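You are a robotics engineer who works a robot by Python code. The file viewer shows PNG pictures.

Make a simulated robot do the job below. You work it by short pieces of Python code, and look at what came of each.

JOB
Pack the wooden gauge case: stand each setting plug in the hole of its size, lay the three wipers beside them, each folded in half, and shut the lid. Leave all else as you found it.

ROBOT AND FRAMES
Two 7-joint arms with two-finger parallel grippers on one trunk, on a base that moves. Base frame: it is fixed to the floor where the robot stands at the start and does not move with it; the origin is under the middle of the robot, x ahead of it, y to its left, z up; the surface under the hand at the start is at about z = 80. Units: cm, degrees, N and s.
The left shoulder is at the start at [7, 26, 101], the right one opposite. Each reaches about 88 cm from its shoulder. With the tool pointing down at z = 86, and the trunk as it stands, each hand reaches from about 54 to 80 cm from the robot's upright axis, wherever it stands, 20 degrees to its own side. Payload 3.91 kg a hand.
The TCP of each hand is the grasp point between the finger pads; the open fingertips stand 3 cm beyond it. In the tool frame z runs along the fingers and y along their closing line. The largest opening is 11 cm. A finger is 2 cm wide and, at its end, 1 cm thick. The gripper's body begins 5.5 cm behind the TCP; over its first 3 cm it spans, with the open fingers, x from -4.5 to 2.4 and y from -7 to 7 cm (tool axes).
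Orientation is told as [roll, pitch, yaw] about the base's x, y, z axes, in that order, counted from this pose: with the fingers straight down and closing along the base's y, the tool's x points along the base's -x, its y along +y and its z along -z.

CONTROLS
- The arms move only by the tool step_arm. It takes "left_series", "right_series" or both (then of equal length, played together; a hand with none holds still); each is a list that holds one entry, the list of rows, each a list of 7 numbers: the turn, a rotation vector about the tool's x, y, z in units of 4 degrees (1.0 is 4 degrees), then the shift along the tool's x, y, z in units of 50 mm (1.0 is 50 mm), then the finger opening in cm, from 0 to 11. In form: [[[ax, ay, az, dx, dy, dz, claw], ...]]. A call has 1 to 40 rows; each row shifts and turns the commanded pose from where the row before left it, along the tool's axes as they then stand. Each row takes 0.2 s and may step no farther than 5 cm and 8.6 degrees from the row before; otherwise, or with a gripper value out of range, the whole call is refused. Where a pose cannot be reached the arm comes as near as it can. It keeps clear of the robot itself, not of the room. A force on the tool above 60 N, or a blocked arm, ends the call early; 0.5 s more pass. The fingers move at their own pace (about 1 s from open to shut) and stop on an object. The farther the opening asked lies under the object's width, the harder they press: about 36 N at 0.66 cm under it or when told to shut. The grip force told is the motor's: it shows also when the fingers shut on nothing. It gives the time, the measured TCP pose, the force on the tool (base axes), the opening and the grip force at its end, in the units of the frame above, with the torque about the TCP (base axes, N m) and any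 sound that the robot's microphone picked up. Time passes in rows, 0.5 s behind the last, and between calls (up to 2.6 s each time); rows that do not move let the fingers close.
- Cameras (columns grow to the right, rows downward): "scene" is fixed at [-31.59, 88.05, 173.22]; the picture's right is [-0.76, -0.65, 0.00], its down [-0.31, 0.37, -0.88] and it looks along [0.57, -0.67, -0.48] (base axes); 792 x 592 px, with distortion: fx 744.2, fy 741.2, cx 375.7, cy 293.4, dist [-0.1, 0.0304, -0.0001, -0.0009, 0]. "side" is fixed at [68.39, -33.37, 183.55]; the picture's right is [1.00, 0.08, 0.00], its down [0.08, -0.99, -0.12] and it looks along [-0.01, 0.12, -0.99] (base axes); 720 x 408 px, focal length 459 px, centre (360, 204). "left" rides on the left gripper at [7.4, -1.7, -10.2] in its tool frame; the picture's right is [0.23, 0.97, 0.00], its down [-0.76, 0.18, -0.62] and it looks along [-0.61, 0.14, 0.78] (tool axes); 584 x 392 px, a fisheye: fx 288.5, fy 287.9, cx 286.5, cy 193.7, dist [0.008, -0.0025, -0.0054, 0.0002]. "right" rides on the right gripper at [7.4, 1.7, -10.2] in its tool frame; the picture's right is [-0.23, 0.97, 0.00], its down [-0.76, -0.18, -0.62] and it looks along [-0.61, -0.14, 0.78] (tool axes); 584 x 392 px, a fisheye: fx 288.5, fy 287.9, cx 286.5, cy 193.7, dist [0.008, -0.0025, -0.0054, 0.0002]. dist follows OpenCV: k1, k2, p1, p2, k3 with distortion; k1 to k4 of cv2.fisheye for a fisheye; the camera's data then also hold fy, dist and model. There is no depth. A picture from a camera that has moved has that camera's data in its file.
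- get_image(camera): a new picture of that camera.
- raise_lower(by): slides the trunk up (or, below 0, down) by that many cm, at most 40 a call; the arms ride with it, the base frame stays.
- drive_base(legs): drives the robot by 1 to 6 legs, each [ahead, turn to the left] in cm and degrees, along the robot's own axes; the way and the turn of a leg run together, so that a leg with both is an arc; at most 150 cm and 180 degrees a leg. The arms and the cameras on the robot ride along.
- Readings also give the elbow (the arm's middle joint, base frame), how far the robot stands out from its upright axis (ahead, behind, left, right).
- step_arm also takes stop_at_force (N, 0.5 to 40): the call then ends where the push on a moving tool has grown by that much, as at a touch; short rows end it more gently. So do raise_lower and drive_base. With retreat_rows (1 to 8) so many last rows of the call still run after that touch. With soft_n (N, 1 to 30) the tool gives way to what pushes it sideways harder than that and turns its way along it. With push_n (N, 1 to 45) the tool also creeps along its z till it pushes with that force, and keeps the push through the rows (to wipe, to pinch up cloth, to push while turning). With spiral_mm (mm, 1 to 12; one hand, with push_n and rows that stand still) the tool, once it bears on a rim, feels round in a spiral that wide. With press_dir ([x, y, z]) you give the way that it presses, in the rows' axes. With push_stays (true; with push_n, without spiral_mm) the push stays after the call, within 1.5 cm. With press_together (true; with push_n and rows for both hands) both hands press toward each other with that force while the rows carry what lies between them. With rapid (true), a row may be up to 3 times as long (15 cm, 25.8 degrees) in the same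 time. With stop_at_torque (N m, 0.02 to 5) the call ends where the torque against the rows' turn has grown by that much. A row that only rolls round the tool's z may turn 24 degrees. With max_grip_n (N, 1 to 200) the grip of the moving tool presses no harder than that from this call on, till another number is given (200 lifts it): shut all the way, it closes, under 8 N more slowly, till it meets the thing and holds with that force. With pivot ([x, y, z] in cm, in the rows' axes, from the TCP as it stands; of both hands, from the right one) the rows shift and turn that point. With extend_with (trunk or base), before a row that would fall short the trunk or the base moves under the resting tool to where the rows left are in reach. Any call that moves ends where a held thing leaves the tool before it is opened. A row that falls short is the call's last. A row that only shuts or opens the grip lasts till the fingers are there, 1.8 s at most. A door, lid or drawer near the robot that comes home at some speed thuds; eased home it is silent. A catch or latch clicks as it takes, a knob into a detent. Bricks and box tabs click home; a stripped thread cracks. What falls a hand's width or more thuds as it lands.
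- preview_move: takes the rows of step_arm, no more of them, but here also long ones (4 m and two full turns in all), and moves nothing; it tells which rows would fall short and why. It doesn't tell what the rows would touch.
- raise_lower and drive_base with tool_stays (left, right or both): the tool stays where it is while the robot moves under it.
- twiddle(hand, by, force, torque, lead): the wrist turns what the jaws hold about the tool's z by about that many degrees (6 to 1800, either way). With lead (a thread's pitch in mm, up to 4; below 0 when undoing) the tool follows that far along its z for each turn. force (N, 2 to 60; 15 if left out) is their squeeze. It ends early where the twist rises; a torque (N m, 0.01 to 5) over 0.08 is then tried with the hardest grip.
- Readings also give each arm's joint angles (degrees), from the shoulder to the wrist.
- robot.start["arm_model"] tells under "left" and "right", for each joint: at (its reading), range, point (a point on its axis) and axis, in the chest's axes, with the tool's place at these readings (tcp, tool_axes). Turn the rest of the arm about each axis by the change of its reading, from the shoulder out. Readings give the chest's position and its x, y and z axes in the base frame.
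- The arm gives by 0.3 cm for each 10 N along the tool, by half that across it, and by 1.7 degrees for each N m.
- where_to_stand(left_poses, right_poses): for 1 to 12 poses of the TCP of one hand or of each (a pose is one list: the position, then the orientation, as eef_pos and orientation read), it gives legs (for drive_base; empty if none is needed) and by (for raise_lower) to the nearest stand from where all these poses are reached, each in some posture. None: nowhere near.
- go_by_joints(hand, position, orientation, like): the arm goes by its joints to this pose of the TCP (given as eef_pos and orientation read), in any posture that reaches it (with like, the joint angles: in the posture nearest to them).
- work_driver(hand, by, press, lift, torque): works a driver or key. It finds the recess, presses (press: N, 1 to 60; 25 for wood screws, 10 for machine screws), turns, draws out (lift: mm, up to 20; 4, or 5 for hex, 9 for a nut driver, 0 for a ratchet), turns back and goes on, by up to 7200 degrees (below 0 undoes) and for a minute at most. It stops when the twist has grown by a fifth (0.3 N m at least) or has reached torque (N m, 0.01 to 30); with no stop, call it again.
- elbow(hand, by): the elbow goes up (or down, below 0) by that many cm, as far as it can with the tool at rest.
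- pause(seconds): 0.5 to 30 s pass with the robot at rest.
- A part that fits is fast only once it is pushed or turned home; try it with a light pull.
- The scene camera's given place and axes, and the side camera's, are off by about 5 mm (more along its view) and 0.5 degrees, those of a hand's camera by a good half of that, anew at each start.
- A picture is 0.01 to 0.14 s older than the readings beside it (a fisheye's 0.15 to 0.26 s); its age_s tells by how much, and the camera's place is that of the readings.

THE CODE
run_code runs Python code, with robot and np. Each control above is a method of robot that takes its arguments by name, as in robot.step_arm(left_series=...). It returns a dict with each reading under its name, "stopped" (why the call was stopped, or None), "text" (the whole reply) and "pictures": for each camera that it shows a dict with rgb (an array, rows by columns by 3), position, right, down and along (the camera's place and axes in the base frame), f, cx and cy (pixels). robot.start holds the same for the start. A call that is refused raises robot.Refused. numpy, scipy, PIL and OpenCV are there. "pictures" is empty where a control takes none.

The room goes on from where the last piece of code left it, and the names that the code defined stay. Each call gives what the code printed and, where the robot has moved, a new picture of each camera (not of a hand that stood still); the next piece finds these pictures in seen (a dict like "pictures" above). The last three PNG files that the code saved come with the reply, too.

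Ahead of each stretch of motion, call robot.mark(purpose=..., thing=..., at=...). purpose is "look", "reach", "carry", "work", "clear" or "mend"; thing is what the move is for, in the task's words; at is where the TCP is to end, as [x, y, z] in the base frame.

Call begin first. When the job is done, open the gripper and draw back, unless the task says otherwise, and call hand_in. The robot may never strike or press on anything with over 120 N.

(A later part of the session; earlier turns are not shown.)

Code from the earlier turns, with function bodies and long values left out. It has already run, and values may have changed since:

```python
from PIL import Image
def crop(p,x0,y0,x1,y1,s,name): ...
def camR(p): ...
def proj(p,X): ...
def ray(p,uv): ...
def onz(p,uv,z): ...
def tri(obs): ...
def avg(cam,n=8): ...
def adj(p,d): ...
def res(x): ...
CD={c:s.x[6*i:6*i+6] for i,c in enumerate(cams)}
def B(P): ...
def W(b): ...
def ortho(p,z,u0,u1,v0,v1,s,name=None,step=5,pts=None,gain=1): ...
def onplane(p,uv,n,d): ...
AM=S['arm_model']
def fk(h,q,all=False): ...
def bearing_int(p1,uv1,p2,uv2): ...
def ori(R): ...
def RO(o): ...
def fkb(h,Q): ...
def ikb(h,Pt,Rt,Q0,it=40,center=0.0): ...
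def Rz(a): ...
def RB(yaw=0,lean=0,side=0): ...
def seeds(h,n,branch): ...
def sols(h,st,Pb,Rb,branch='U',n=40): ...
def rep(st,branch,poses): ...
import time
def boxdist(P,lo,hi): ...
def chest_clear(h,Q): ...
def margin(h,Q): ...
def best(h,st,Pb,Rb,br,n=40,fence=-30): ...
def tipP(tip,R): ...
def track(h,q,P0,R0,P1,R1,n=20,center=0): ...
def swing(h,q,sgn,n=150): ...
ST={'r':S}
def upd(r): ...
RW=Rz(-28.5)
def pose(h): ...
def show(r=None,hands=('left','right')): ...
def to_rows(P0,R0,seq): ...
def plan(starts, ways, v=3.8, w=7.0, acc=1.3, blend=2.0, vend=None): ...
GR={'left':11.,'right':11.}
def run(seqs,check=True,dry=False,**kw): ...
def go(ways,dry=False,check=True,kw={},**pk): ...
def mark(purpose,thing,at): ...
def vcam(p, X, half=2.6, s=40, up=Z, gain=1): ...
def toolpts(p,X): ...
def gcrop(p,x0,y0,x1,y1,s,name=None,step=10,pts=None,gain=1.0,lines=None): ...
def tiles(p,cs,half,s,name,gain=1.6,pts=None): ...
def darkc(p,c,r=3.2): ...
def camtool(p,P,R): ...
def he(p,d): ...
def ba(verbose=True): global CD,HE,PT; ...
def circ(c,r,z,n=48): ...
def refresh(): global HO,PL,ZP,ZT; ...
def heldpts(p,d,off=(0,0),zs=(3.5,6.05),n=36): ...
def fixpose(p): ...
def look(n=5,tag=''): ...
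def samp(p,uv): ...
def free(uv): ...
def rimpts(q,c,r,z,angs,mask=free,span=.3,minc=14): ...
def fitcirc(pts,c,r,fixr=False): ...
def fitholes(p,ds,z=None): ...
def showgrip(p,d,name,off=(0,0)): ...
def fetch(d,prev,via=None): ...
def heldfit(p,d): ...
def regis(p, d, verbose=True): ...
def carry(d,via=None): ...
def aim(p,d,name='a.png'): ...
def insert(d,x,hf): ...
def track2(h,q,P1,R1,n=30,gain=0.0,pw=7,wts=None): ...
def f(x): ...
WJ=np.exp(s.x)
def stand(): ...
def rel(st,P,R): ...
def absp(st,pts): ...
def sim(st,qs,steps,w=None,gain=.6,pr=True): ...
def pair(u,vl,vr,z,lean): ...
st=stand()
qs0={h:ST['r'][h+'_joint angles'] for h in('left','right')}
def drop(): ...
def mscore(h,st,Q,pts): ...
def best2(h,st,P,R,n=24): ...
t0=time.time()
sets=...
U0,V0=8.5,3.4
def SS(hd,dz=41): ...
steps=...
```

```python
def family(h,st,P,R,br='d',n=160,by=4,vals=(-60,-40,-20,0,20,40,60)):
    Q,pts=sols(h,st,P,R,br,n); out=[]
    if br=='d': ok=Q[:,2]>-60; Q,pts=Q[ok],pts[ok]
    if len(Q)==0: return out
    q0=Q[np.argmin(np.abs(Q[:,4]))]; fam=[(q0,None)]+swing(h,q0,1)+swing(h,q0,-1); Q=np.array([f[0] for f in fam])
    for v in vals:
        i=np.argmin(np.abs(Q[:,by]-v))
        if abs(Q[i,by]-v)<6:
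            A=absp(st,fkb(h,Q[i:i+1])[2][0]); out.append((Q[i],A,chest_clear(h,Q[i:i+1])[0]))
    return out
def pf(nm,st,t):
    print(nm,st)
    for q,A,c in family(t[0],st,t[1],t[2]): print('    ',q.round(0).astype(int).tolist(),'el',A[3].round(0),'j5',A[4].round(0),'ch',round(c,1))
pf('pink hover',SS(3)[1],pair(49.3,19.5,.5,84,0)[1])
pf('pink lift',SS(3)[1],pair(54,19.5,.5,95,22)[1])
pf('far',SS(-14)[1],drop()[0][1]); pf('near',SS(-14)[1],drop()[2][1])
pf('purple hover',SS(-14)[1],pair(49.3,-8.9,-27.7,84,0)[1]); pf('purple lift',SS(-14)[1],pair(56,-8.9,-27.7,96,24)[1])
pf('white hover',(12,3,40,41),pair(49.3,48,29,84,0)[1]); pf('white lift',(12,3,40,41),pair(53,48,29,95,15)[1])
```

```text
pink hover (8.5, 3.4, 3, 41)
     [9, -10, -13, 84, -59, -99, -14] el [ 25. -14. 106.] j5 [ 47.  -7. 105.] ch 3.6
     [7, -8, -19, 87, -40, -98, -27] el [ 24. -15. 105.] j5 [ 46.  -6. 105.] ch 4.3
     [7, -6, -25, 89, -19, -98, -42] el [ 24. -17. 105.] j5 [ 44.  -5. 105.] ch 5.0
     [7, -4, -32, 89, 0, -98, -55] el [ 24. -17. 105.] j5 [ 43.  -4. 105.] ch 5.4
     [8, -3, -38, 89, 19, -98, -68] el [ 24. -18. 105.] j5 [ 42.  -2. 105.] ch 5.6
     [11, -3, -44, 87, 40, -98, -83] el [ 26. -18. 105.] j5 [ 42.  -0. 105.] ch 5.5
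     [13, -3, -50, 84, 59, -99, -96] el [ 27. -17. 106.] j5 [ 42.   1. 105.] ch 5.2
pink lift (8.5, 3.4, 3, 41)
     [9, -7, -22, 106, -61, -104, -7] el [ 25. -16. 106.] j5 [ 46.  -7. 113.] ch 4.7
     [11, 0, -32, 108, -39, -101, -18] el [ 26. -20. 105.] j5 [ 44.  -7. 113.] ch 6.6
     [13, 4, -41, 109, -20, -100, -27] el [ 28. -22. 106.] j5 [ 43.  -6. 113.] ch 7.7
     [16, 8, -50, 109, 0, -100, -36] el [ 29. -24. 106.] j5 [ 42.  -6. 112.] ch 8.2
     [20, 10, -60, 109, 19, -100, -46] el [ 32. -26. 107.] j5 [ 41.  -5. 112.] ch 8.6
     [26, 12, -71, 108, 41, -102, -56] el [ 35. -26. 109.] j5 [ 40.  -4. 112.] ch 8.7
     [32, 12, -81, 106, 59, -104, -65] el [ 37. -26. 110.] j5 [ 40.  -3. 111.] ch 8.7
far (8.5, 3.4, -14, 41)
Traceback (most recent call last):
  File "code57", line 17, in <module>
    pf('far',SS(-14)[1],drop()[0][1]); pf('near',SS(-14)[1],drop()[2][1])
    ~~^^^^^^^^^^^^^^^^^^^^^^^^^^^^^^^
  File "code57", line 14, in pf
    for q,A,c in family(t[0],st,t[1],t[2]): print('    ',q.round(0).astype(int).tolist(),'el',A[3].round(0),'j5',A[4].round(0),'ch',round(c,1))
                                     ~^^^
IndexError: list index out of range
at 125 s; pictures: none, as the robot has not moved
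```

```python
pf('far',SS(-14)[1],drop()[0][1][1]); pf('near',SS(-14)[1],drop()[2][1][1])
pf('purple hover',SS(-14)[1],pair(49.3,-8.9,-27.7,84,0)[1]); pf('purple lift',SS(-14)[1],pair(56,-8.9,-27.7,96,24)[1])
pf('white hover',(12,3,40,41),pair(49.3,48,29,84,0)[1]); pf('white lift',(12,3,40,41),pair(53,48,29,95,15)[1])
```

```text
far (8.5, 3.4, -14, 41)
     [73, 1, -103, 33, -40, -8, 18] el [ 44. -30. 130.] j5 [ 66. -26. 122.] ch 7.9
     [49, -3, -21, 41, -19, -57, -65] el [ 39. -28. 119.] j5 [ 62. -28. 116.] ch 7.1
     [46, -9, -8, 43, 0, -60, -91] el [ 39. -24. 118.] j5 [ 62. -25. 115.] ch 6.2
     [47, -17, 6, 41, 20, -56, -120] el [ 39. -20. 120.] j5 [ 63. -22. 116.] ch 5.3
     [53, -23, 28, 36, 35, -46, -147] el [ 41. -18. 123.] j5 [ 64. -20. 118.] ch 4.8
near (8.5, 3.4, -14, 41)
     [52, 11, -78, 47, -35, -30, -3] el [ 37. -35. 119.] j5 [ 57. -29. 109.] ch 8.9
     [71, 2, -143, 51, -20, -6, 53] el [ 43. -31. 128.] j5 [ 58. -25. 110.] ch 8.1
     [28, -7, -10, 52, 0, -56, -93] el [ 30. -24. 110.] j5 [ 53. -25. 104.] ch 6.1
     [30, -17, 9, 51, 20, -53, -127] el [ 32. -18. 112.] j5 [ 54. -21. 105.] ch 4.3
purple hover (8.5, 3.4, -14, 41)
     [14, -5, 10, 81, -60, -99, -53] el [ 21. -24. 106.] j5 [ 43. -32. 105.] ch 6.2
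     [11, -4, 4, 85, -39, -98, -69] el [ 20. -24. 106.] j5 [ 42. -31. 105.] ch 6.3
     [10, -3, -2, 87, -20, -97, -82] el [ 19. -24. 105.] j5 [ 42. -29. 105.] ch 6.6
     [10, -1, -8, 87, -1, -97, -95] el [ 18. -24. 105.] j5 [ 42. -27. 105.] ch 6.9
     [10, 0, -14, 87, 20, -97, -110] el [ 19. -25. 105.] j5 [ 42. -25. 105.] ch 7.1
     [12, 1, -20, 85, 39, -98, -123] el [ 20. -26. 106.] j5 [ 43. -23. 105.] ch 7.3
     [15, 1, -26, 81, 60, -99, -139] el [ 21. -26. 106.] j5 [ 44. -22. 105.] ch 7.3
purple lift (8.5, 3.4, -14, 41)
     [14, -13, 18, 104, -60, -95, -62] el [ 22. -19. 107.] j5 [ 41. -31. 113.] ch 3.6
     [11, -10, 10, 106, -39, -93, -76] el [ 20. -20. 106.] j5 [ 40. -30. 113.] ch 4.3
     [9, -7, 3, 107, -20, -93, -88] el [ 19. -21. 105.] j5 [ 40. -28. 113.] ch 5.1
     [9, -5, -4, 107, 0, -93, -100] el [ 18. -22. 105.] j5 [ 40. -26. 113.] ch 5.9
     [10, -2, -11, 107, 19, -93, -112] el [ 18. -24. 105.] j5 [ 41. -25. 113.] ch 6.6
     [12, 1, -19, 106, 41, -93, -125] el [ 19. -26. 106.] j5 [ 41. -23. 113.] ch 7.2
     [15, 3, -26, 104, 60, -95, -137] el [ 21. -27. 106.] j5 [ 43. -22. 113.] ch 7.7
white hover (12, 3, 40, 41)
     [19, -9, -16, 72, -61, -94, 29] el [ 41.   2. 108.] j5 [ 53.  22. 105.] ch 4.5
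     [15, -9, -19, 77, -39, -95, 10] el [ 39.   1. 107.] j5 [ 51.  21. 105.] ch 4.2
     [14, -8, -24, 79, -20, -95, -5] el [ 39.   0. 106.] j5 [ 49.  21. 105.] ch 4.2
     [13, -8, -29, 80, 1, -95, -21] el [ 39.  -0. 106.] j5 [ 47.  22. 105.] ch 4.2
     [14, -8, -34, 79, 19, -95, -35] el [ 39.   0. 106.] j5 [ 45.  23. 105.] ch 4.1
     [16, -8, -38, 76, 40, -95, -51] el [ 39.   1. 107.] j5 [ 43.  24. 105.] ch 3.9
     [18, -11, -41, 72, 60, -94, -68] el [ 39.   3. 108.] j5 [ 42.  26. 105.] ch 3.5
white lift (12, 3, 40, 41)
     [17, -13, -16, 93, -56, -115, 20] el [ 38.   3. 108.] j5 [ 51.  22. 114.] ch 3.3
     [17, -9, -24, 95, -40, -112, 13] el [ 40.   2. 107.] j5 [ 50.  22. 114.] ch 4.4
     [19, -3, -34, 96, -19, -111, 1] el [ 43.  -0. 107.] j5 [ 48.  22. 114.] ch 5.9
     [21, 0, -44, 97, 0, -110, -9] el [ 45.  -1. 108.] j5 [ 47.  22. 113.] ch 6.9
     [25, 3, -53, 96, 19, -111, -18] el [ 47.  -1. 108.] j5 [ 46.  22. 113.] ch 7.4
     [30, 5, -64, 95, 41, -112, -29] el [ 50.   0. 110.] j5 [ 45.  23. 112.] ch 7.7
     [35, 6, -72, 93, 56, -115, -37] el [ 52.   1. 111.] j5 [ 44.  23. 112.] ch 7.7
at 125 s; pictures: none, as the robot has not moved
```

```python
def simR(st,q,steps,w=None,gain=.6):
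    sim(st,{'right':q},[(n,t) if n=='stand' else (n,[x for x in t if x[0]=='right']) for n,t in steps],w=w,gain=gain)
for q0 in ([7,-4,-32,89,0,-98,-55],[8,-3,-38,89,19,-98,-68],[11,-3,-44,87,40,-98,-83]):
    print(q0)
    steps=[SS(3),('pink',pair(49.3,19.5,.5,80.6,0)),('lift',pair(54,19.5,.5,95,22)),SS(-14)]+drop()+[('hover',pair(49.3,-8.9,-27.7,85,0)),('purple',pair(49.3,-8.9,-27.7,80.6,0)),('lift',pair(56,-8.9,-27.7,96,24))]+drop()
    simR(st,q0,steps)
qa=np.array(qs0['right']); qb=np.array([8,-3,-38,89,19,-98,-68.]); Q=qa+(qb-qa)*np.linspace(0,1,7)[:,None]; P_,R_,pts,_=fkb('right',Q)
print(np.c_[absp(SS(3)[1],P_),absp(SS(3)[1],pts[:,3])].round(0))
```

```text
[7, -4, -32, 89, 0, -98, -55]
pink     | r e0.0 [7, -4, -32, 83, 0, -91, -55] el[24, -17, 105] ch5.3
lift     | r e0.0 [17, 8, -51, 109, 2, -100, -38] el[30, -25, 106] ch8.3
far      | r e0.0 [47, -5, -16, 43, -13, -59, -75] el[39, -26, 119] ch6.8
mid      | r e0.0 [37, -3, -17, 52, -13, -59, -74] el[34, -27, 114] ch6.9
near     | r e0.0 [30, -1, -20, 52, -11, -55, -74] el[30, -27, 111] ch7.1
up       | r e0.0 [22, -5, -6, 83, -23, -90, -73] el[26, -24, 108] ch6.4
hover    | r e0.0 [10, -4, 1, 88, -26, -99, -78] el[19, -23, 105] ch6.3
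purple   | r e0.0 [11, -1, -3, 80, -25, -91, -76] el[19, -25, 105] ch7.2
lift     | r e0.0 [10, -9, 6, 106, -28, -93, -82] el[19, -21, 106] ch4.8
far      | r e0.0 [47, -5, -16, 43, -13, -59, -75] el[39, -26, 119] ch6.8
mid      | r e0.0 [37, -3, -17, 52, -13, -59, -73] el[34, -27, 114] ch6.9
near     | r e0.0 [30, -1, -20, 52, -12, -55, -73] el[30, -27, 111] ch7.1
up       | r e0.0 [22, -5, -6, 83, -24, -90, -73] el[26, -24, 108] ch6.4
[8, -3, -38, 89, 19, -98, -68]
pink     | r e0.0 [7, -5, -36, 82, 18, -91, -69] el[24, -17, 105] ch5.1
lift     | r e0.0 [21, 11, -61, 109, 22, -100, -48] el[32, -26, 107] ch8.6
far      | r e0.0 [46, -9, -9, 43, -2, -60, -89] el[39, -24, 118] ch6.3
mid      | r e0.0 [36, -7, -11, 52, -2, -61, -89] el[34, -24, 113] ch6.3
near     | r e0.0 [29, -5, -12, 52, -2, -56, -89] el[30, -24, 110] ch6.4
up       | r e0.0 [21, -5, -10, 84, -4, -91, -89] el[26, -24, 108] ch6.2
hover    | r e0.0 [10, -2, -6, 89, -6, -99, -92] el[18, -24, 105] ch6.8
purple   | r e0.0 [10, -1, -7, 81, -5, -91, -92] el[18, -25, 105] ch6.9
lift     | r e0.0 [9, -6, -2, 107, -7, -93, -96] el[18, -22, 105] ch5.7
far      | r e0.0 [46, -9, -9, 43, -2, -60, -89] el[39, -24, 118] ch6.3
mid      | r e0.0 [36, -7, -10, 52, -2, -61, -89] el[34, -24, 113] ch6.3
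near     | r e0.0 [29, -6, -11, 52, -2, -56, -89] el[30, -24, 110] ch6.4
up       | r e0.0 [21, -5, -10, 84, -4, -91, -89] el[26, -24, 108] ch6.2
[11, -3, -44, 87, 40, -98, -83]
pink     | r e0.0 [8, -6, -39, 80, 38, -91, -86] el[24, -16, 105] ch4.5
lift     | r e0.0 [27, 12, -73, 107, 45, -102, -58] el[35, -26, 109] ch8.7
far      | r e0.0 [46, -12, -3, 43, 8, -59, -103] el[39, -22, 118] ch5.8
mid      | r e0.0 [35, -11, -4, 52, 8, -60, -104] el[34, -22, 114] ch5.7
near     | r e0.0 [28, -10, -4, 52, 7, -56, -104] el[30, -22, 111] ch5.5
up       | r e0.0 [21, -5, -14, 84, 14, -91, -103] el[26, -23, 108] ch6.1
hover    | r e0.0 [10, 0, -13, 89, 14, -99, -105] el[19, -25, 105] ch7.2
purple   | r e0.0 [10, -2, -11, 81, 13, -91, -106] el[19, -24, 105] ch6.7
lift     | r e0.0 [9, -3, -9, 107, 13, -93, -108] el[18, -23, 105] ch6.4
far      | r e0.0 [46, -13, -2, 43, 9, -59, -104] el[39, -22, 118] ch5.8
mid      | r e0.0 [35, -11, -4, 52, 8, -60, -105] el[34, -22, 114] ch5.6
near     | r e0.0 [28, -10, -4, 52, 7, -56, -104] el[30, -22, 111] ch5.4
up       | r e0.0 [21, -5, -14, 84, 15, -91, -104] el[26, -23, 108] ch6.1
[[ 79.  -3. 123.  46. -21. 118.]
 [ 77.  -2. 117.  43. -21. 115.]
 [ 74.  -1. 110.  40. -20. 112.]
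 [ 70.  -1. 103.  36. -19. 109.]
 [ 64.  -1.  97.  32. -19. 108.]
 [ 57.  -0.  91.  28. -18. 106.]
 [ 49.   0.  87.  24. -18. 105.]]
at 125 s; pictures: none, as the robot has not moved
```

```python
P,R=pose('left')
mark('clear','setting plug 12',[P[0],P[1],P[2]+16])
r=run({'left':[(P,R,4.0)]},check=False)
r=upd(robot.raise_lower(by=16)); show(r)
mark('reach','pink wiper',[58,28.6,104.3])
r=upd(robot.drive_base(legs=[[-7.1,11]])); show(r); print(stand(),ST['r']['trunk travel left (down, up)'])
```

```text
left t 127.8 P [ 69.34  18.2  104.14] ori [  0.    0.2 -19.8] F [-0.1, -0.4, -0.3] T [0.06, -0.01, -0.01] w 4.03 gf 0.0 
    q [90.6, 28.6, -115.1, 98.5, -65.4, -2.9, 147.4] elbow [ 62.5  38.3 140.8]
right t 127.8 P [ 83.47 -16.91 122.99] ori [-53.2 -16.4  88. ] F [-0.2, 0.4, 0.0] T [-0.01, -0.04, -0.03] w 4.1 gf 0.0 
    q [45.3, 1.6, -10.8, 93.3, -61.5, -73.6, -8.7] elbow [ 47.5 -28.5 117.3]
left t 129.7 P [ 58.15  28.88 104.26] ori [ 0.1  0.2 -8.3] F [0.3, -0.4, -0.1] T [0.03, 0.04, -0.01] w 4.03 gf 0.1 
    q [90.7, 28.8, -115.0, 98.8, -65.6, -3.0, 147.5] elbow [ 47.5  47.3 140.8]
right t 129.7 P [ 79.06  -2.69 122.97] ori [-53.2 -16.4  99.5] F [0.8, 0.1, 0.0] T [0.0, 0.06, -0.02] w 4.1 gf 0.1 
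    q [45.4, 1.6, -11.0, 93.3, -61.2, -73.6, -8.7] elbow [ 46.1 -21.2 117.3]
(np.float64(8.646685080124364), np.float64(2.999306107277935), 3.6000000000000014, np.float64(40.72999999999999)) [-92.7, 1.3]
at 130 s; pictures: scene, right, left, side
```

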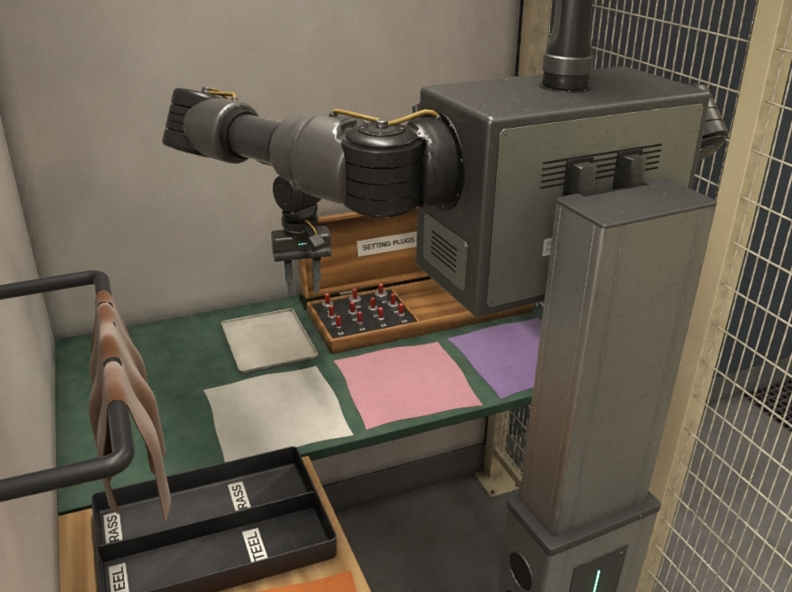

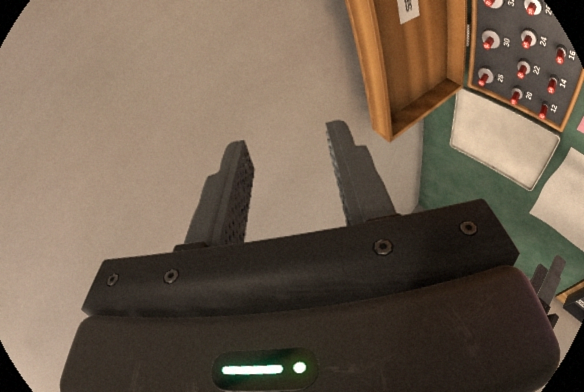

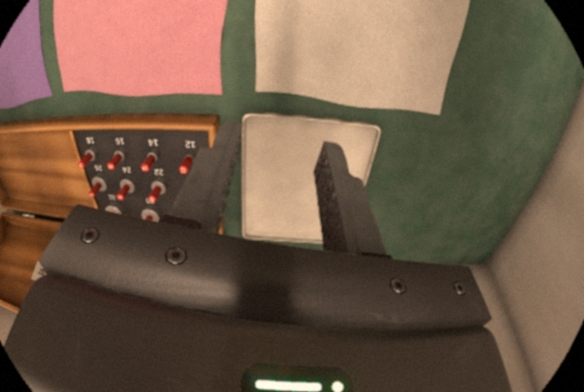

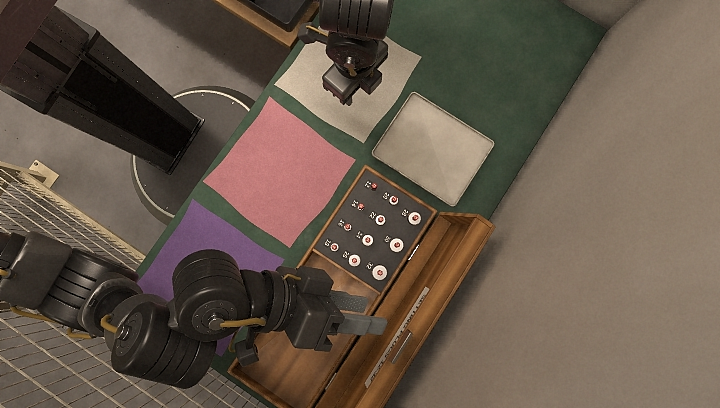

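```python
A6={c:avg(c,6) for c in ['side','left','right','scene']}
ZTB=80.6
def gbj(h,P,R,like):
    r=upd(robot.go_by_joints(hand=h,position=[float(x) for x in W(np.array(P,float))],orientation=[float(x) for x in ori(RW@R)],like=[float(x) for x in like])); show(r,[h]); return r
def posture(P,R,j5,st=None):
    f=family('right',st or stand(),np.array(P,float),R,vals=(j5,)); q,A,c=f[0]; print('posture',q.round(0),'elbow',A[3].round(0),'chest',round(c,1)); return q
def jpath(h,qb):
    qa=np.array(ST['r'][h+'_joint angles']); Q=qa+(qb-qa)*np.linspace(0,1,7)[:,None]; P_,R_,pts,_=fkb(h,Q); s_=stand(); print(np.c_[absp(s_,P_+3*R_[:,:,2]),absp(s_,pts[:,3]),chest_clear(h,Q)].round(0))
PK={'left':np.array([49.75,19.4]),'right':np.array([48.75,.5])}; yw=-3.0
RK={'left':RB(-90+yw),'right':RB(90+yw)}
tg=[*PK['right'],ZTB+3+6]; qb=posture(tg,RK['right'],18); jpath('right',qb)
mark('reach','pink wiper',[*PK['right'],ZTB+3])
r=gbj('right',tg,RK['right'],qb)
```

```text
posture [   9.   -2.  -40.   95.   19. -103.  -62.] elbow [ 25. -19. 105.] chest 6.1
[[ 81.  -2. 121.  46. -21. 117.   8.]
 [ 79.  -1. 115.  43. -21. 114.   8.]
 [ 76.  -1. 108.  40. -20. 112.   7.]
 [ 71.  -1. 102.  37. -20. 109.   7.]
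 [ 65.  -1.  96.  33. -20. 107.   7.]
 [ 57.  -0.  91.  29. -19. 106.   6.]
 [ 49.   0.  87.  25. -19. 105.   6.]]
right t 132.0 P [48.76  0.56 89.54] ori [-0.1  0.  87.1] F [-0.2, -0.2, 0.2] T [0.03, -0.03, 0.01] w 4.1 gf 0.1 
    q [9.1, -1.6, -40.7, 94.4, 20.6, -103.2, -63.2] elbow [ 25.1 -18.8 104.8]
at 132 s; pictures: scene, right, side
```

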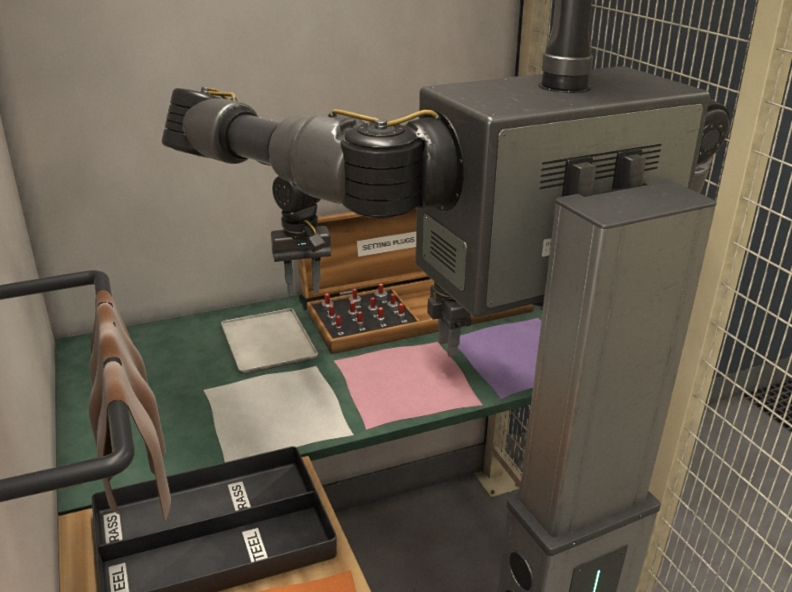

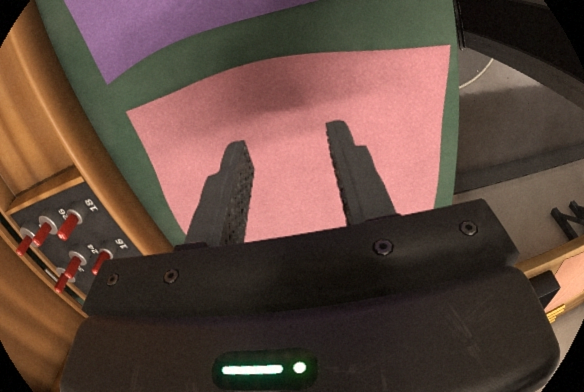

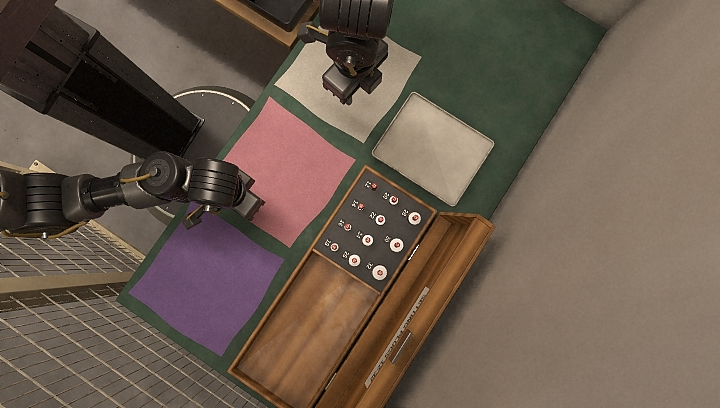

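```python
mark('reach','pink wiper',[*PK['left'],ZTB+3])
ways={'left':[([*PK['left'],89],RK['left'],4.1),([*PK['left'],84.5],RK['left'],4.1)],'right':[([*PK['right'],88.5],RK['right'],4.1),([*PK['right'],84.5],RK['right'],4.1)]}
GR['right']=4.1
r=go(ways,vend=.6); show(r)
```

```text
left t 136.1 P [49.76 19.41 84.48] ori [ -0.1   0.1 -93.1] F [-0.1, -0.3, 0.0] T [0.04, -0.02, 0.01] w 4.03 gf 0.0 
    q [68.4, 12.3, -125.2, 85.6, -48.9, -18.2, 66.8] elbow [ 47.7  37.2 126.4]
right t 136.1 P [48.75  0.51 84.61] ori [-0.1  0.1 87.1] F [0.4, -0.3, 0.3] T [0.05, 0.04, 0.0] w 4.1 gf 0.2 
    q [7.1, -3.8, -37.4, 85.6, 19.5, -93.7, -65.6] elbow [ 23.9 -17.6 104.8]
   left joints allow a turn about the tool's z of : [250.0, -120.0]
   right joints allow a turn about the tool's z of : [100.0, -190.0]
at 136 s; pictures: scene, right, left, side
```

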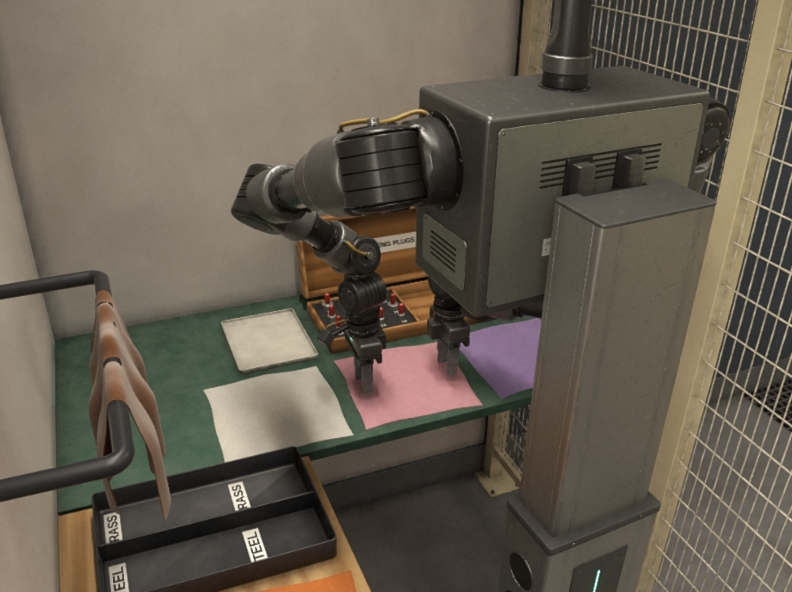

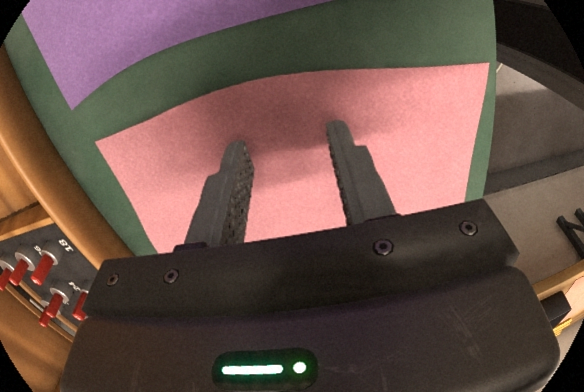

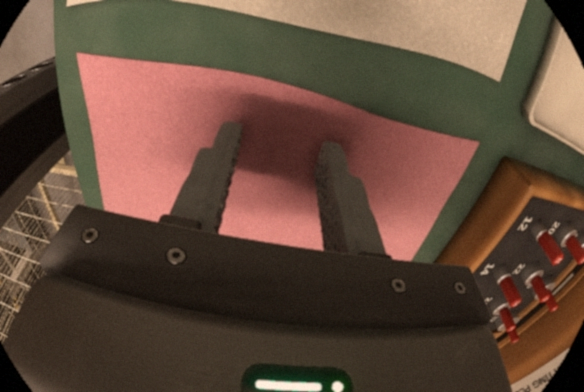

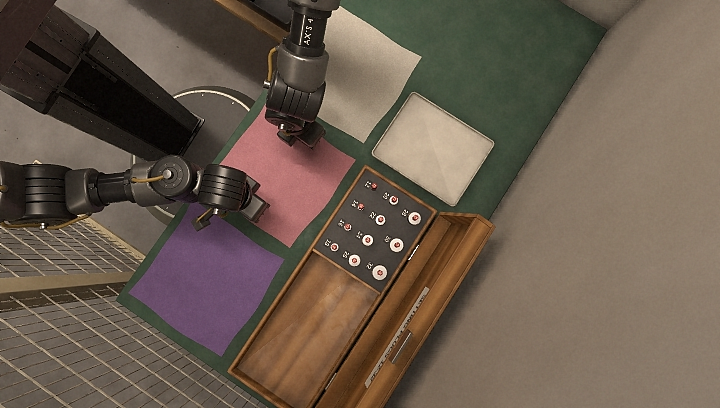

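```python
mark('work','pink wiper',[*PK['left'],ZTB+3])
def still(n,g): return [[[0,0,0,0,0,0,g]]*n]
r=upd(robot.step_arm(left_series=still(6,4.1),right_series=still(6,4.1),push_n=5)); show(r)
fl,fr=ST['r']['left_contact_force'][2],ST['r']['right_contact_force'][2]
if fl>2.5 and fr>2.5:
    r=upd(robot.step_arm(left_series=still(3,0),right_series=still(3,0),push_n=5)); show(r); GR.update(left=0,right=0)
```

```text
left t 137.8 P [49.83 19.43 83.5 ] ori [  0.    0.1 -93. ] F [-0.2, -0.4, 0.0] T [0.05, -0.03, -0.01] w 4.03 gf 0.0 
    q [67.3, 12.0, -125.4, 83.6, -47.9, -18.0, 65.5] elbow [ 47.4  36.9 125.7]
right t 137.8 P [48.81  0.53 83.6 ] ori [-0.1  0.  87.1] F [0.3, -0.3, 0.4] T [0.04, 0.04, 0.0] w 4.1 gf 0.1 
    q [6.9, -4.4, -36.6, 83.5, 19.0, -91.7, -65.9] elbow [ 23.7 -17.3 104.8]
   left_mean force : [0.01, -0.46, -0.05]
   right_mean force : [0.18, -0.25, 0.16]
   left joints allow a turn about the tool's z of : [250.0, -140.0]
   right joints allow a turn about the tool's z of : [70.0, -200.0]
at 138 s; pictures: scene, right, left, side
```

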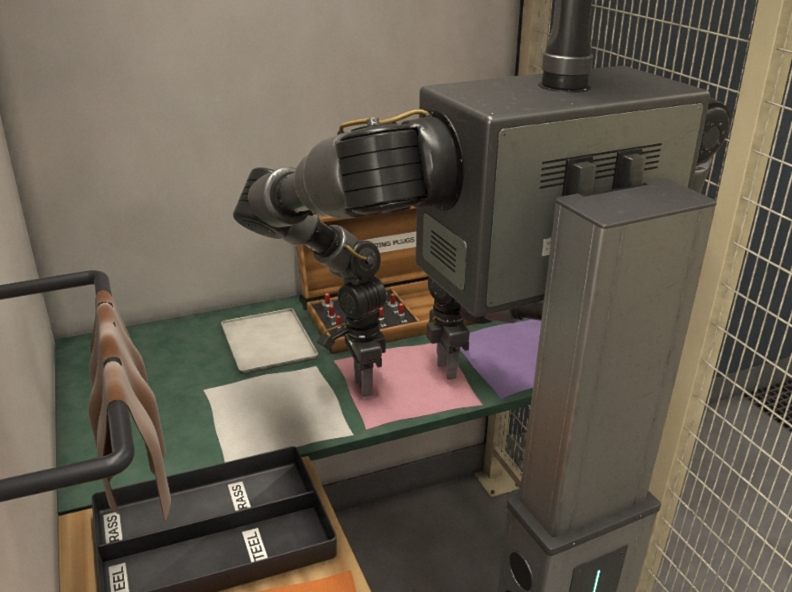

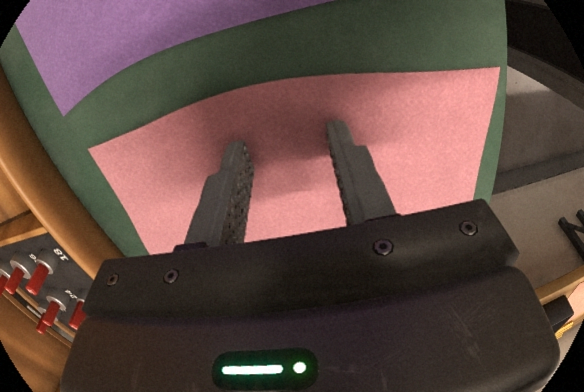

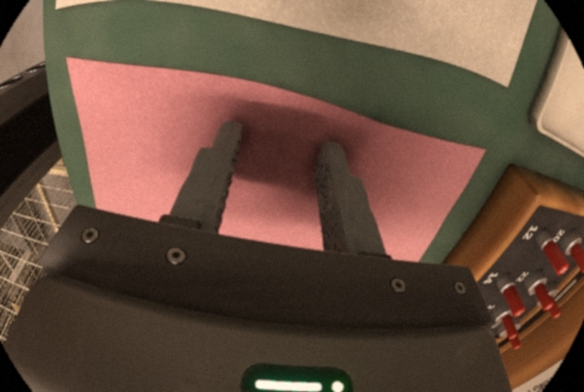

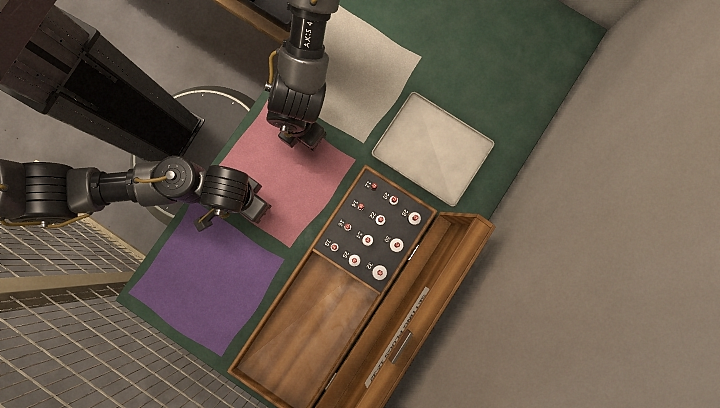

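```python
r=upd(robot.step_arm(left_series=still(7,4.1),right_series=still(7,4.1),push_n=5)); show(r); print(r['text'][-600:])
```

```text
left t 139.4 P [49.8  19.42 83.15] ori [  0.    0.2 -93. ] F [0.5, 0.1, 4.9] T [0.12, -0.07, 0.02] w 4.03 gf 0.0 
    q [66.8, 11.8, -125.5, 82.7, -47.7, -17.9, 65.1] elbow [ 47.4  36.8 125.4]
right t 139.4 P [48.73  0.53 83.14] ori [-0.1  0.1 87.1] F [-0.4, -0.7, 5.5] T [0.03, 0.06, 0.01] w 4.1 gf 0.3 
    q [6.8, -4.6, -36.2, 82.5, 18.8, -90.8, -66.0] elbow [ 23.6 -17.1 104.8]
   left_mean force : [0.31, -0.2, 2.67]
   right_mean force : [-0.07, -0.45, 2.94]
   left joints allow a turn about the tool's z of : [250.0, -150.0]
   right joints allow a turn about the tool's z of : [60.0, -270.0]
, 5.5]
right_mean force: [-0.07, -0.45, 2.94]
right_torque: [0.03, 0.06, 0.01]
right_gripper_width: 4.1
right_finger_force: 0.3
right_joint angles: [6.8, -4.6, -36.2, 82.5, 18.8, -90.8, -66.0]
right_elbow: [12.6, -26.3, 104.8]
left joints allow a turn about the tool's z of: [250.0, -150.0]
right joints allow a turn about the tool's z of: [60.0, -270.0]
trunk travel left (down, up): [-92.7, 1.3]
robot x, y, heading: [9.27, -1.1, -24.9]
stands out: [50.0, 28.0, 39.0, 32.0]
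chest position: [8.89, -1.25, 141.81]
chest axes: [[0.9057, -0.4239, 0.0006], [0.4239, 0.9057, 0.0], [-0.0006, 0.0002, 1.0]]
at 139 s; pictures: scene, right, left, side
```

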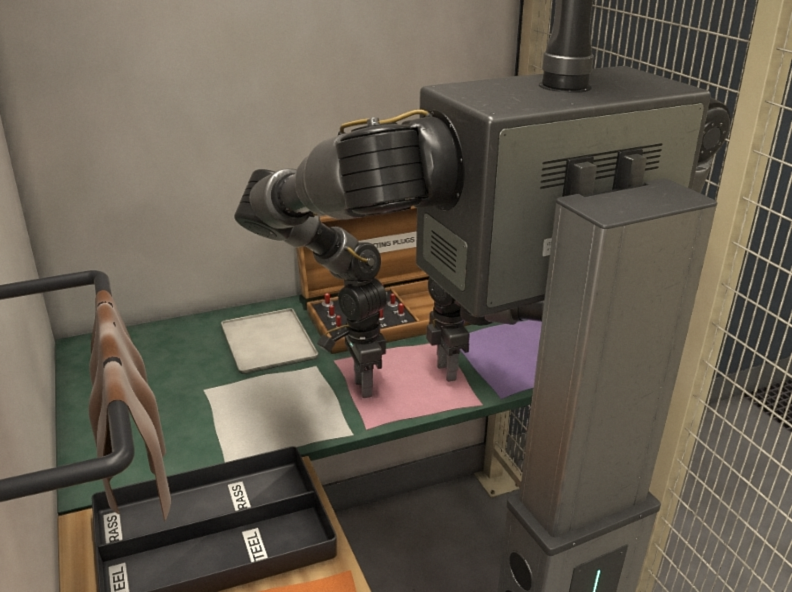

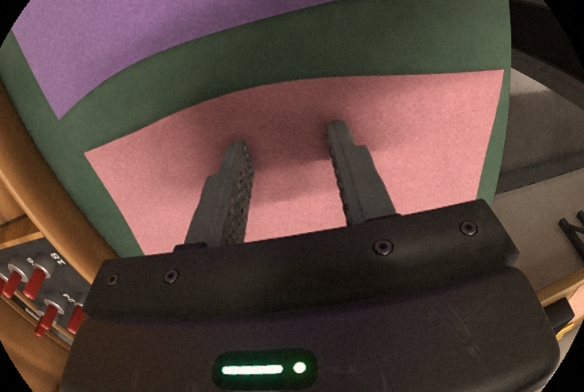

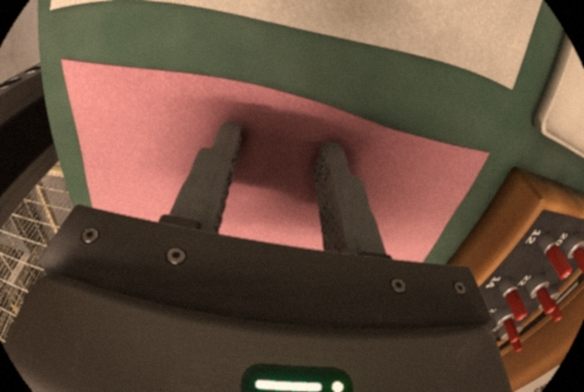

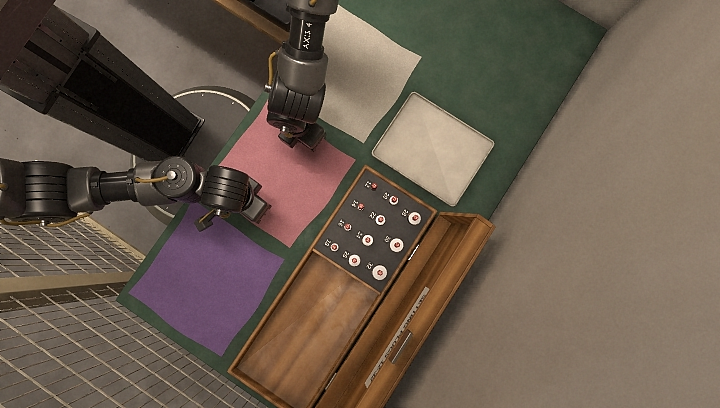

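```python
r=upd(robot.step_arm(left_series=still(2,0),right_series=still(2,0),push_n=5)); show(r); GR.update(left=0,right=0)
```

```text
left t 144.8 P [49.75 19.36 83.15] ori [  0.2  -0.1 -93.1] F [-1.1, -1.3, 5.2] T [0.04, -0.01, 0.0] w 0.0 gf 0.3 
    q [66.8, 11.9, -125.4, 82.9, -47.4, -18.1, 64.8] elbow [ 47.3  36.9 125.4]
right t 144.8 P [48.7   0.6  83.14] ori [ 0.  -0.1 86.8] F [-0.1, 2.3, 4.8] T [0.08, -0.04, 0.04] w 0.8 gf 17.7 
    q [6.8, -4.7, -36.0, 82.5, 18.7, -90.8, -65.8] elbow [ 23.6 -17.1 104.8]
   left_mean force : [-1.13, -1.29, 5.17]
   right_mean force : [-0.24, 2.42, 4.87]
   left joints allow a turn about the tool's z of : [250.0, -150.0]
   right joints allow a turn about the tool's z of : [60.0, -270.0]
at 145 s; pictures: scene, right, left, side
```

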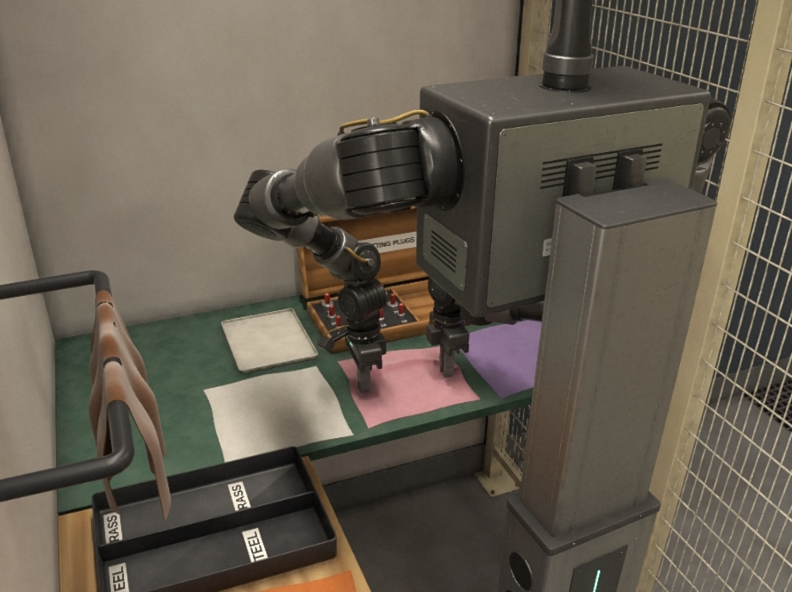

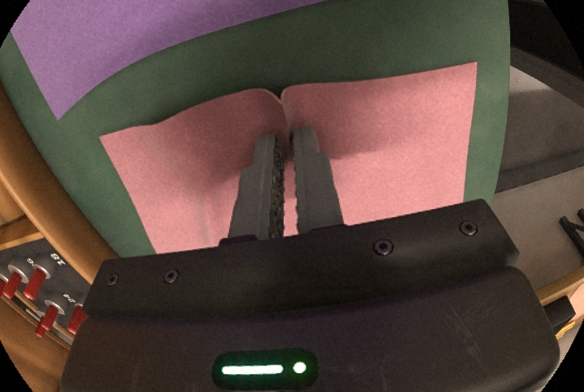

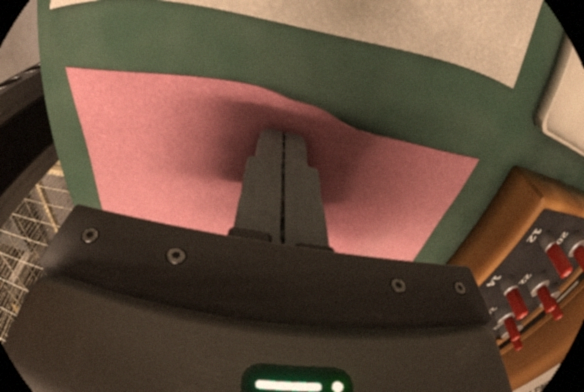

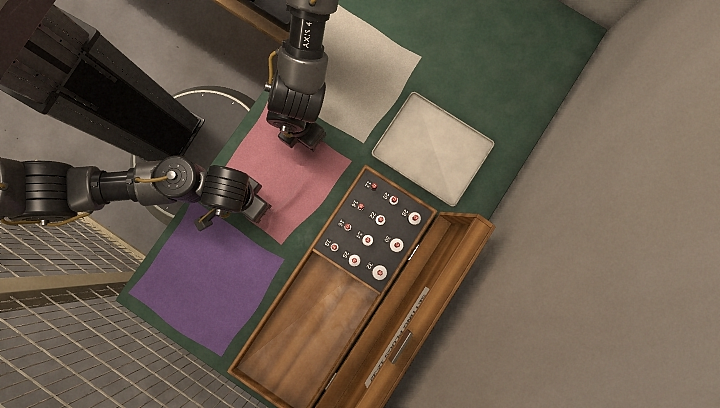

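```python
A7={c:avg(c,5) for c in ['left','right','scene','side']}
gcrop(A7['left'],50,40,500,270,2.8,'a.png',step=20,gain=1.4)
gcrop(A7['right'],80,40,500,260,3,'b.png',step=20,gain=1.4)
im1=gcrop(A7['scene'],325,320,490,440,6,None,gain=1.2); im2=ortho(adj(A7['side'],CD['side']),80.6,33,65,-6,27,22.5,None,step=2)
Image.fromarray(np.hstack([im1,im2[:720]])).save('c.png')
```

```text
at 145 s; pictures: a.png, b.png, c.png
```

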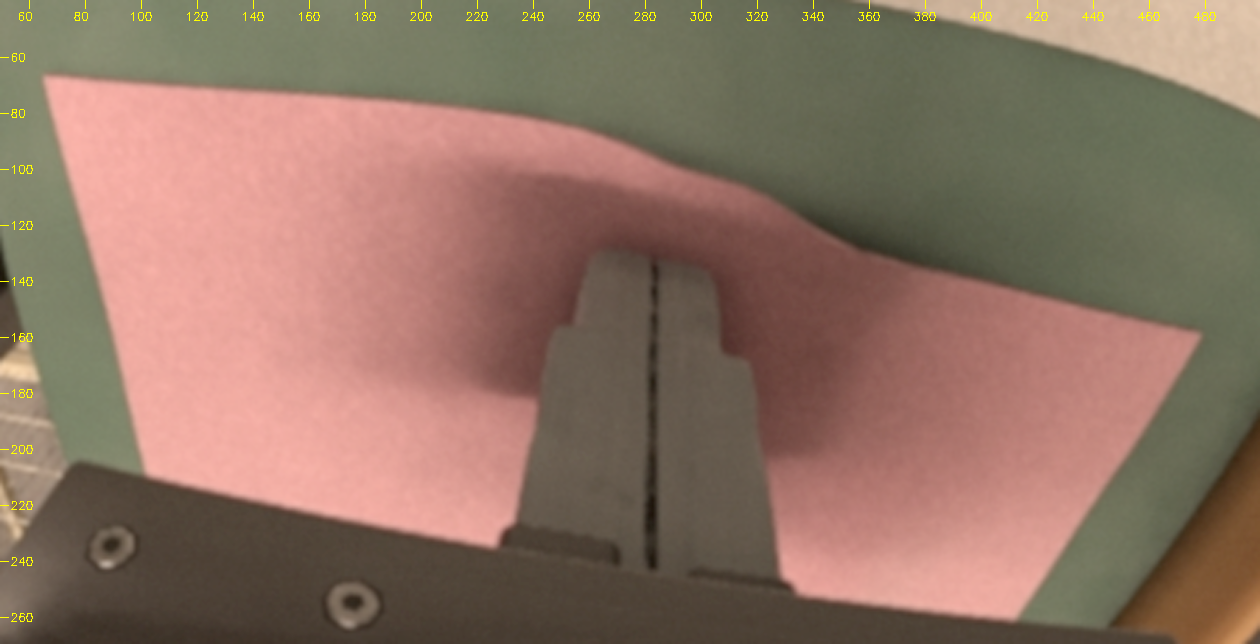

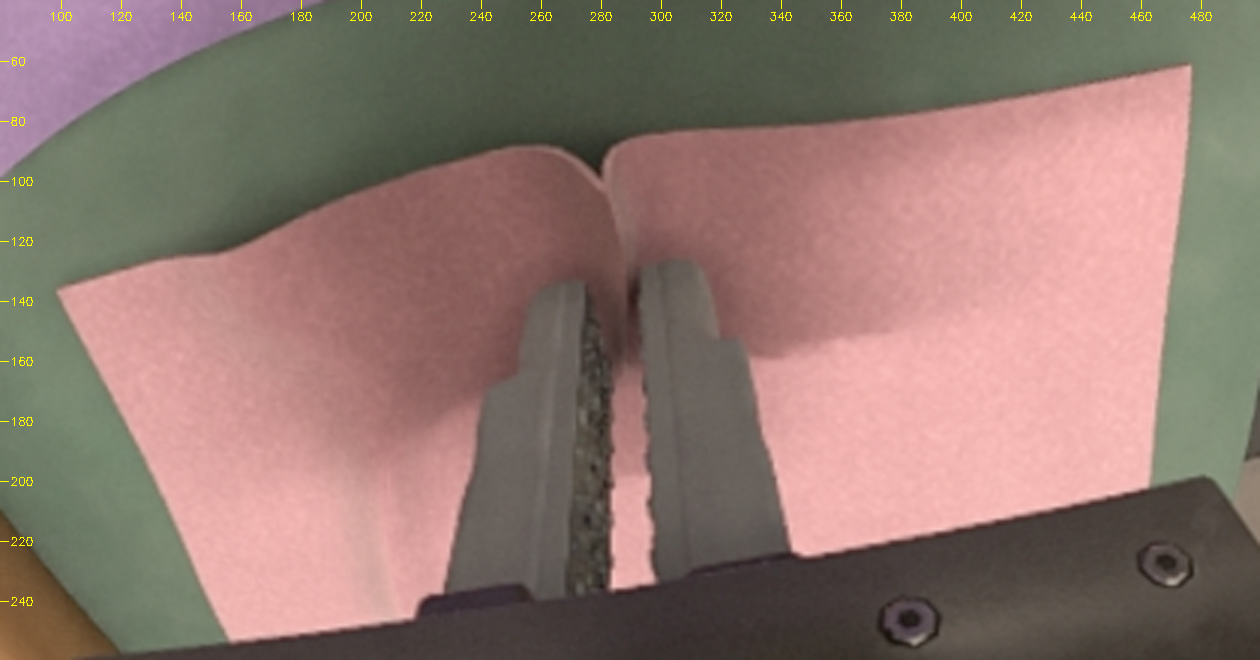

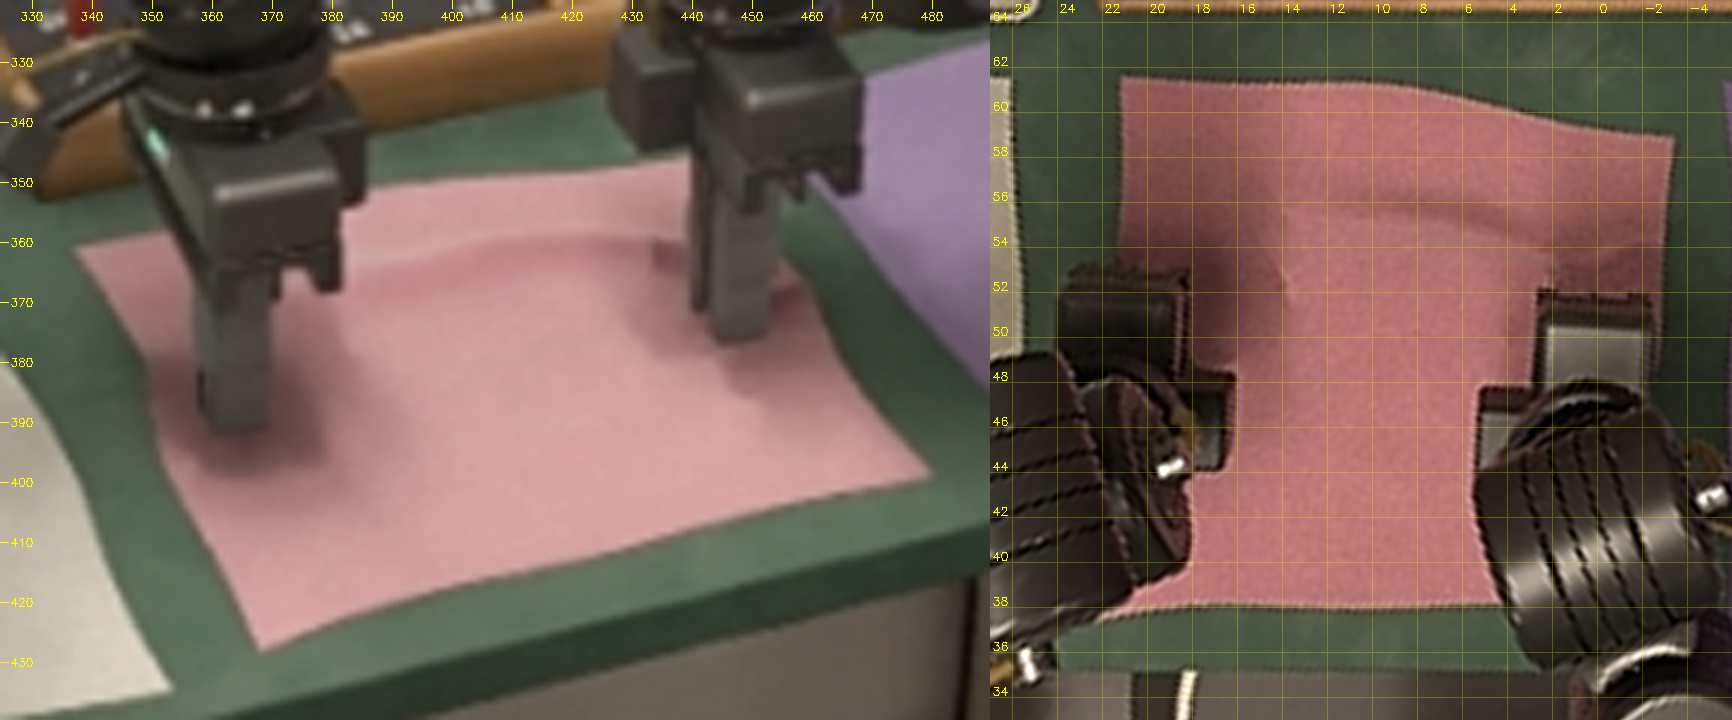

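```python
P,R=pose('left'); mark('mend','pink wiper',[49.65,19.3,83.15])
t=np.array([49.65,19.3]); Rl=RK['left']
seq=[(np.r_[t,83.8],Rl,0),(np.r_[t,84.4],Rl,1.5),(np.r_[t,84.5],Rl,4),(np.r_[t,84.5],Rl,5.3),(np.r_[t,84.5],Rl,5.3),(np.r_[t,84.0],Rl,5.3),(np.r_[t,83.5],Rl,5.3),(np.r_[t,83.3],Rl,5.3)]
r=run({'left':seq}); show(r,['left'])
p=avg('left',3); gcrop(p,50,40,500,270,2.8,'a.png',step=20,gain=1.4)
r=upd(robot.step_arm(left_series=still(5,5.3),push_n=9)); show(r,['left'])
if ST['r']['left_contact_force'][2]>6:
    r=upd(robot.step_arm(left_series=still(1,0),push_n=9)); show(r); GR['left']=0
```

```text
left t 146.9 P [49.62 19.41 83.24] ori [ -0.1   0.  -93.2] F [0.0, -0.7, -0.2] T [0.09, 0.0, 0.0] w 5.32 gf 0.1 
    q [66.7, 12.1, -124.9, 83.2, -48.1, -18.2, 64.8] elbow [ 47.3  36.9 125.3]
   left joints allow a turn about the tool's z of : [250.0, -140.0]
left t 148.2 P [49.62 19.42 83.16] ori [  0.    0.1 -93.2] F [0.2, 0.1, 8.2] T [0.11, -0.03, -0.02] w 5.32 gf 0.3 
    q [66.5, 12.1, -124.9, 83.0, -48.0, -18.3, 64.6] elbow [ 47.3  36.9 125.2]
   left_mean force : [0.15, -0.06, 7.94]
   right_mean force : [0.0, 1.8, 4.8]
   left joints allow a turn about the tool's z of : [250.0, -310.0]
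left t 153.3 P [49.81 19.27 83.15] ori [  0.2   0.2 -92.9] F [3.0, -2.4, 9.7] T [0.06, -0.11, -0.01] w 0.27 gf 15.4 
    q [66.3, 11.9, -124.4, 82.6, -48.4, -18.6, 64.8] elbow [ 47.2  36.9 125.1]
right t 153.3 P [48.71  0.58 83.14] ori [ 0.  -0.1 86.7] F [-0.5, 2.1, 5.1] T [0.07, -0.04, 0.0] w 0.76 gf 15.9 
    q [6.8, -4.7, -36.0, 82.5, 18.8, -90.8, -65.8] elbow [ 23.6 -17.1 104.8]
   left joints allow a turn about the tool's z of : [250.0, -310.0]
at 153 s; pictures: scene, side, a.png
```

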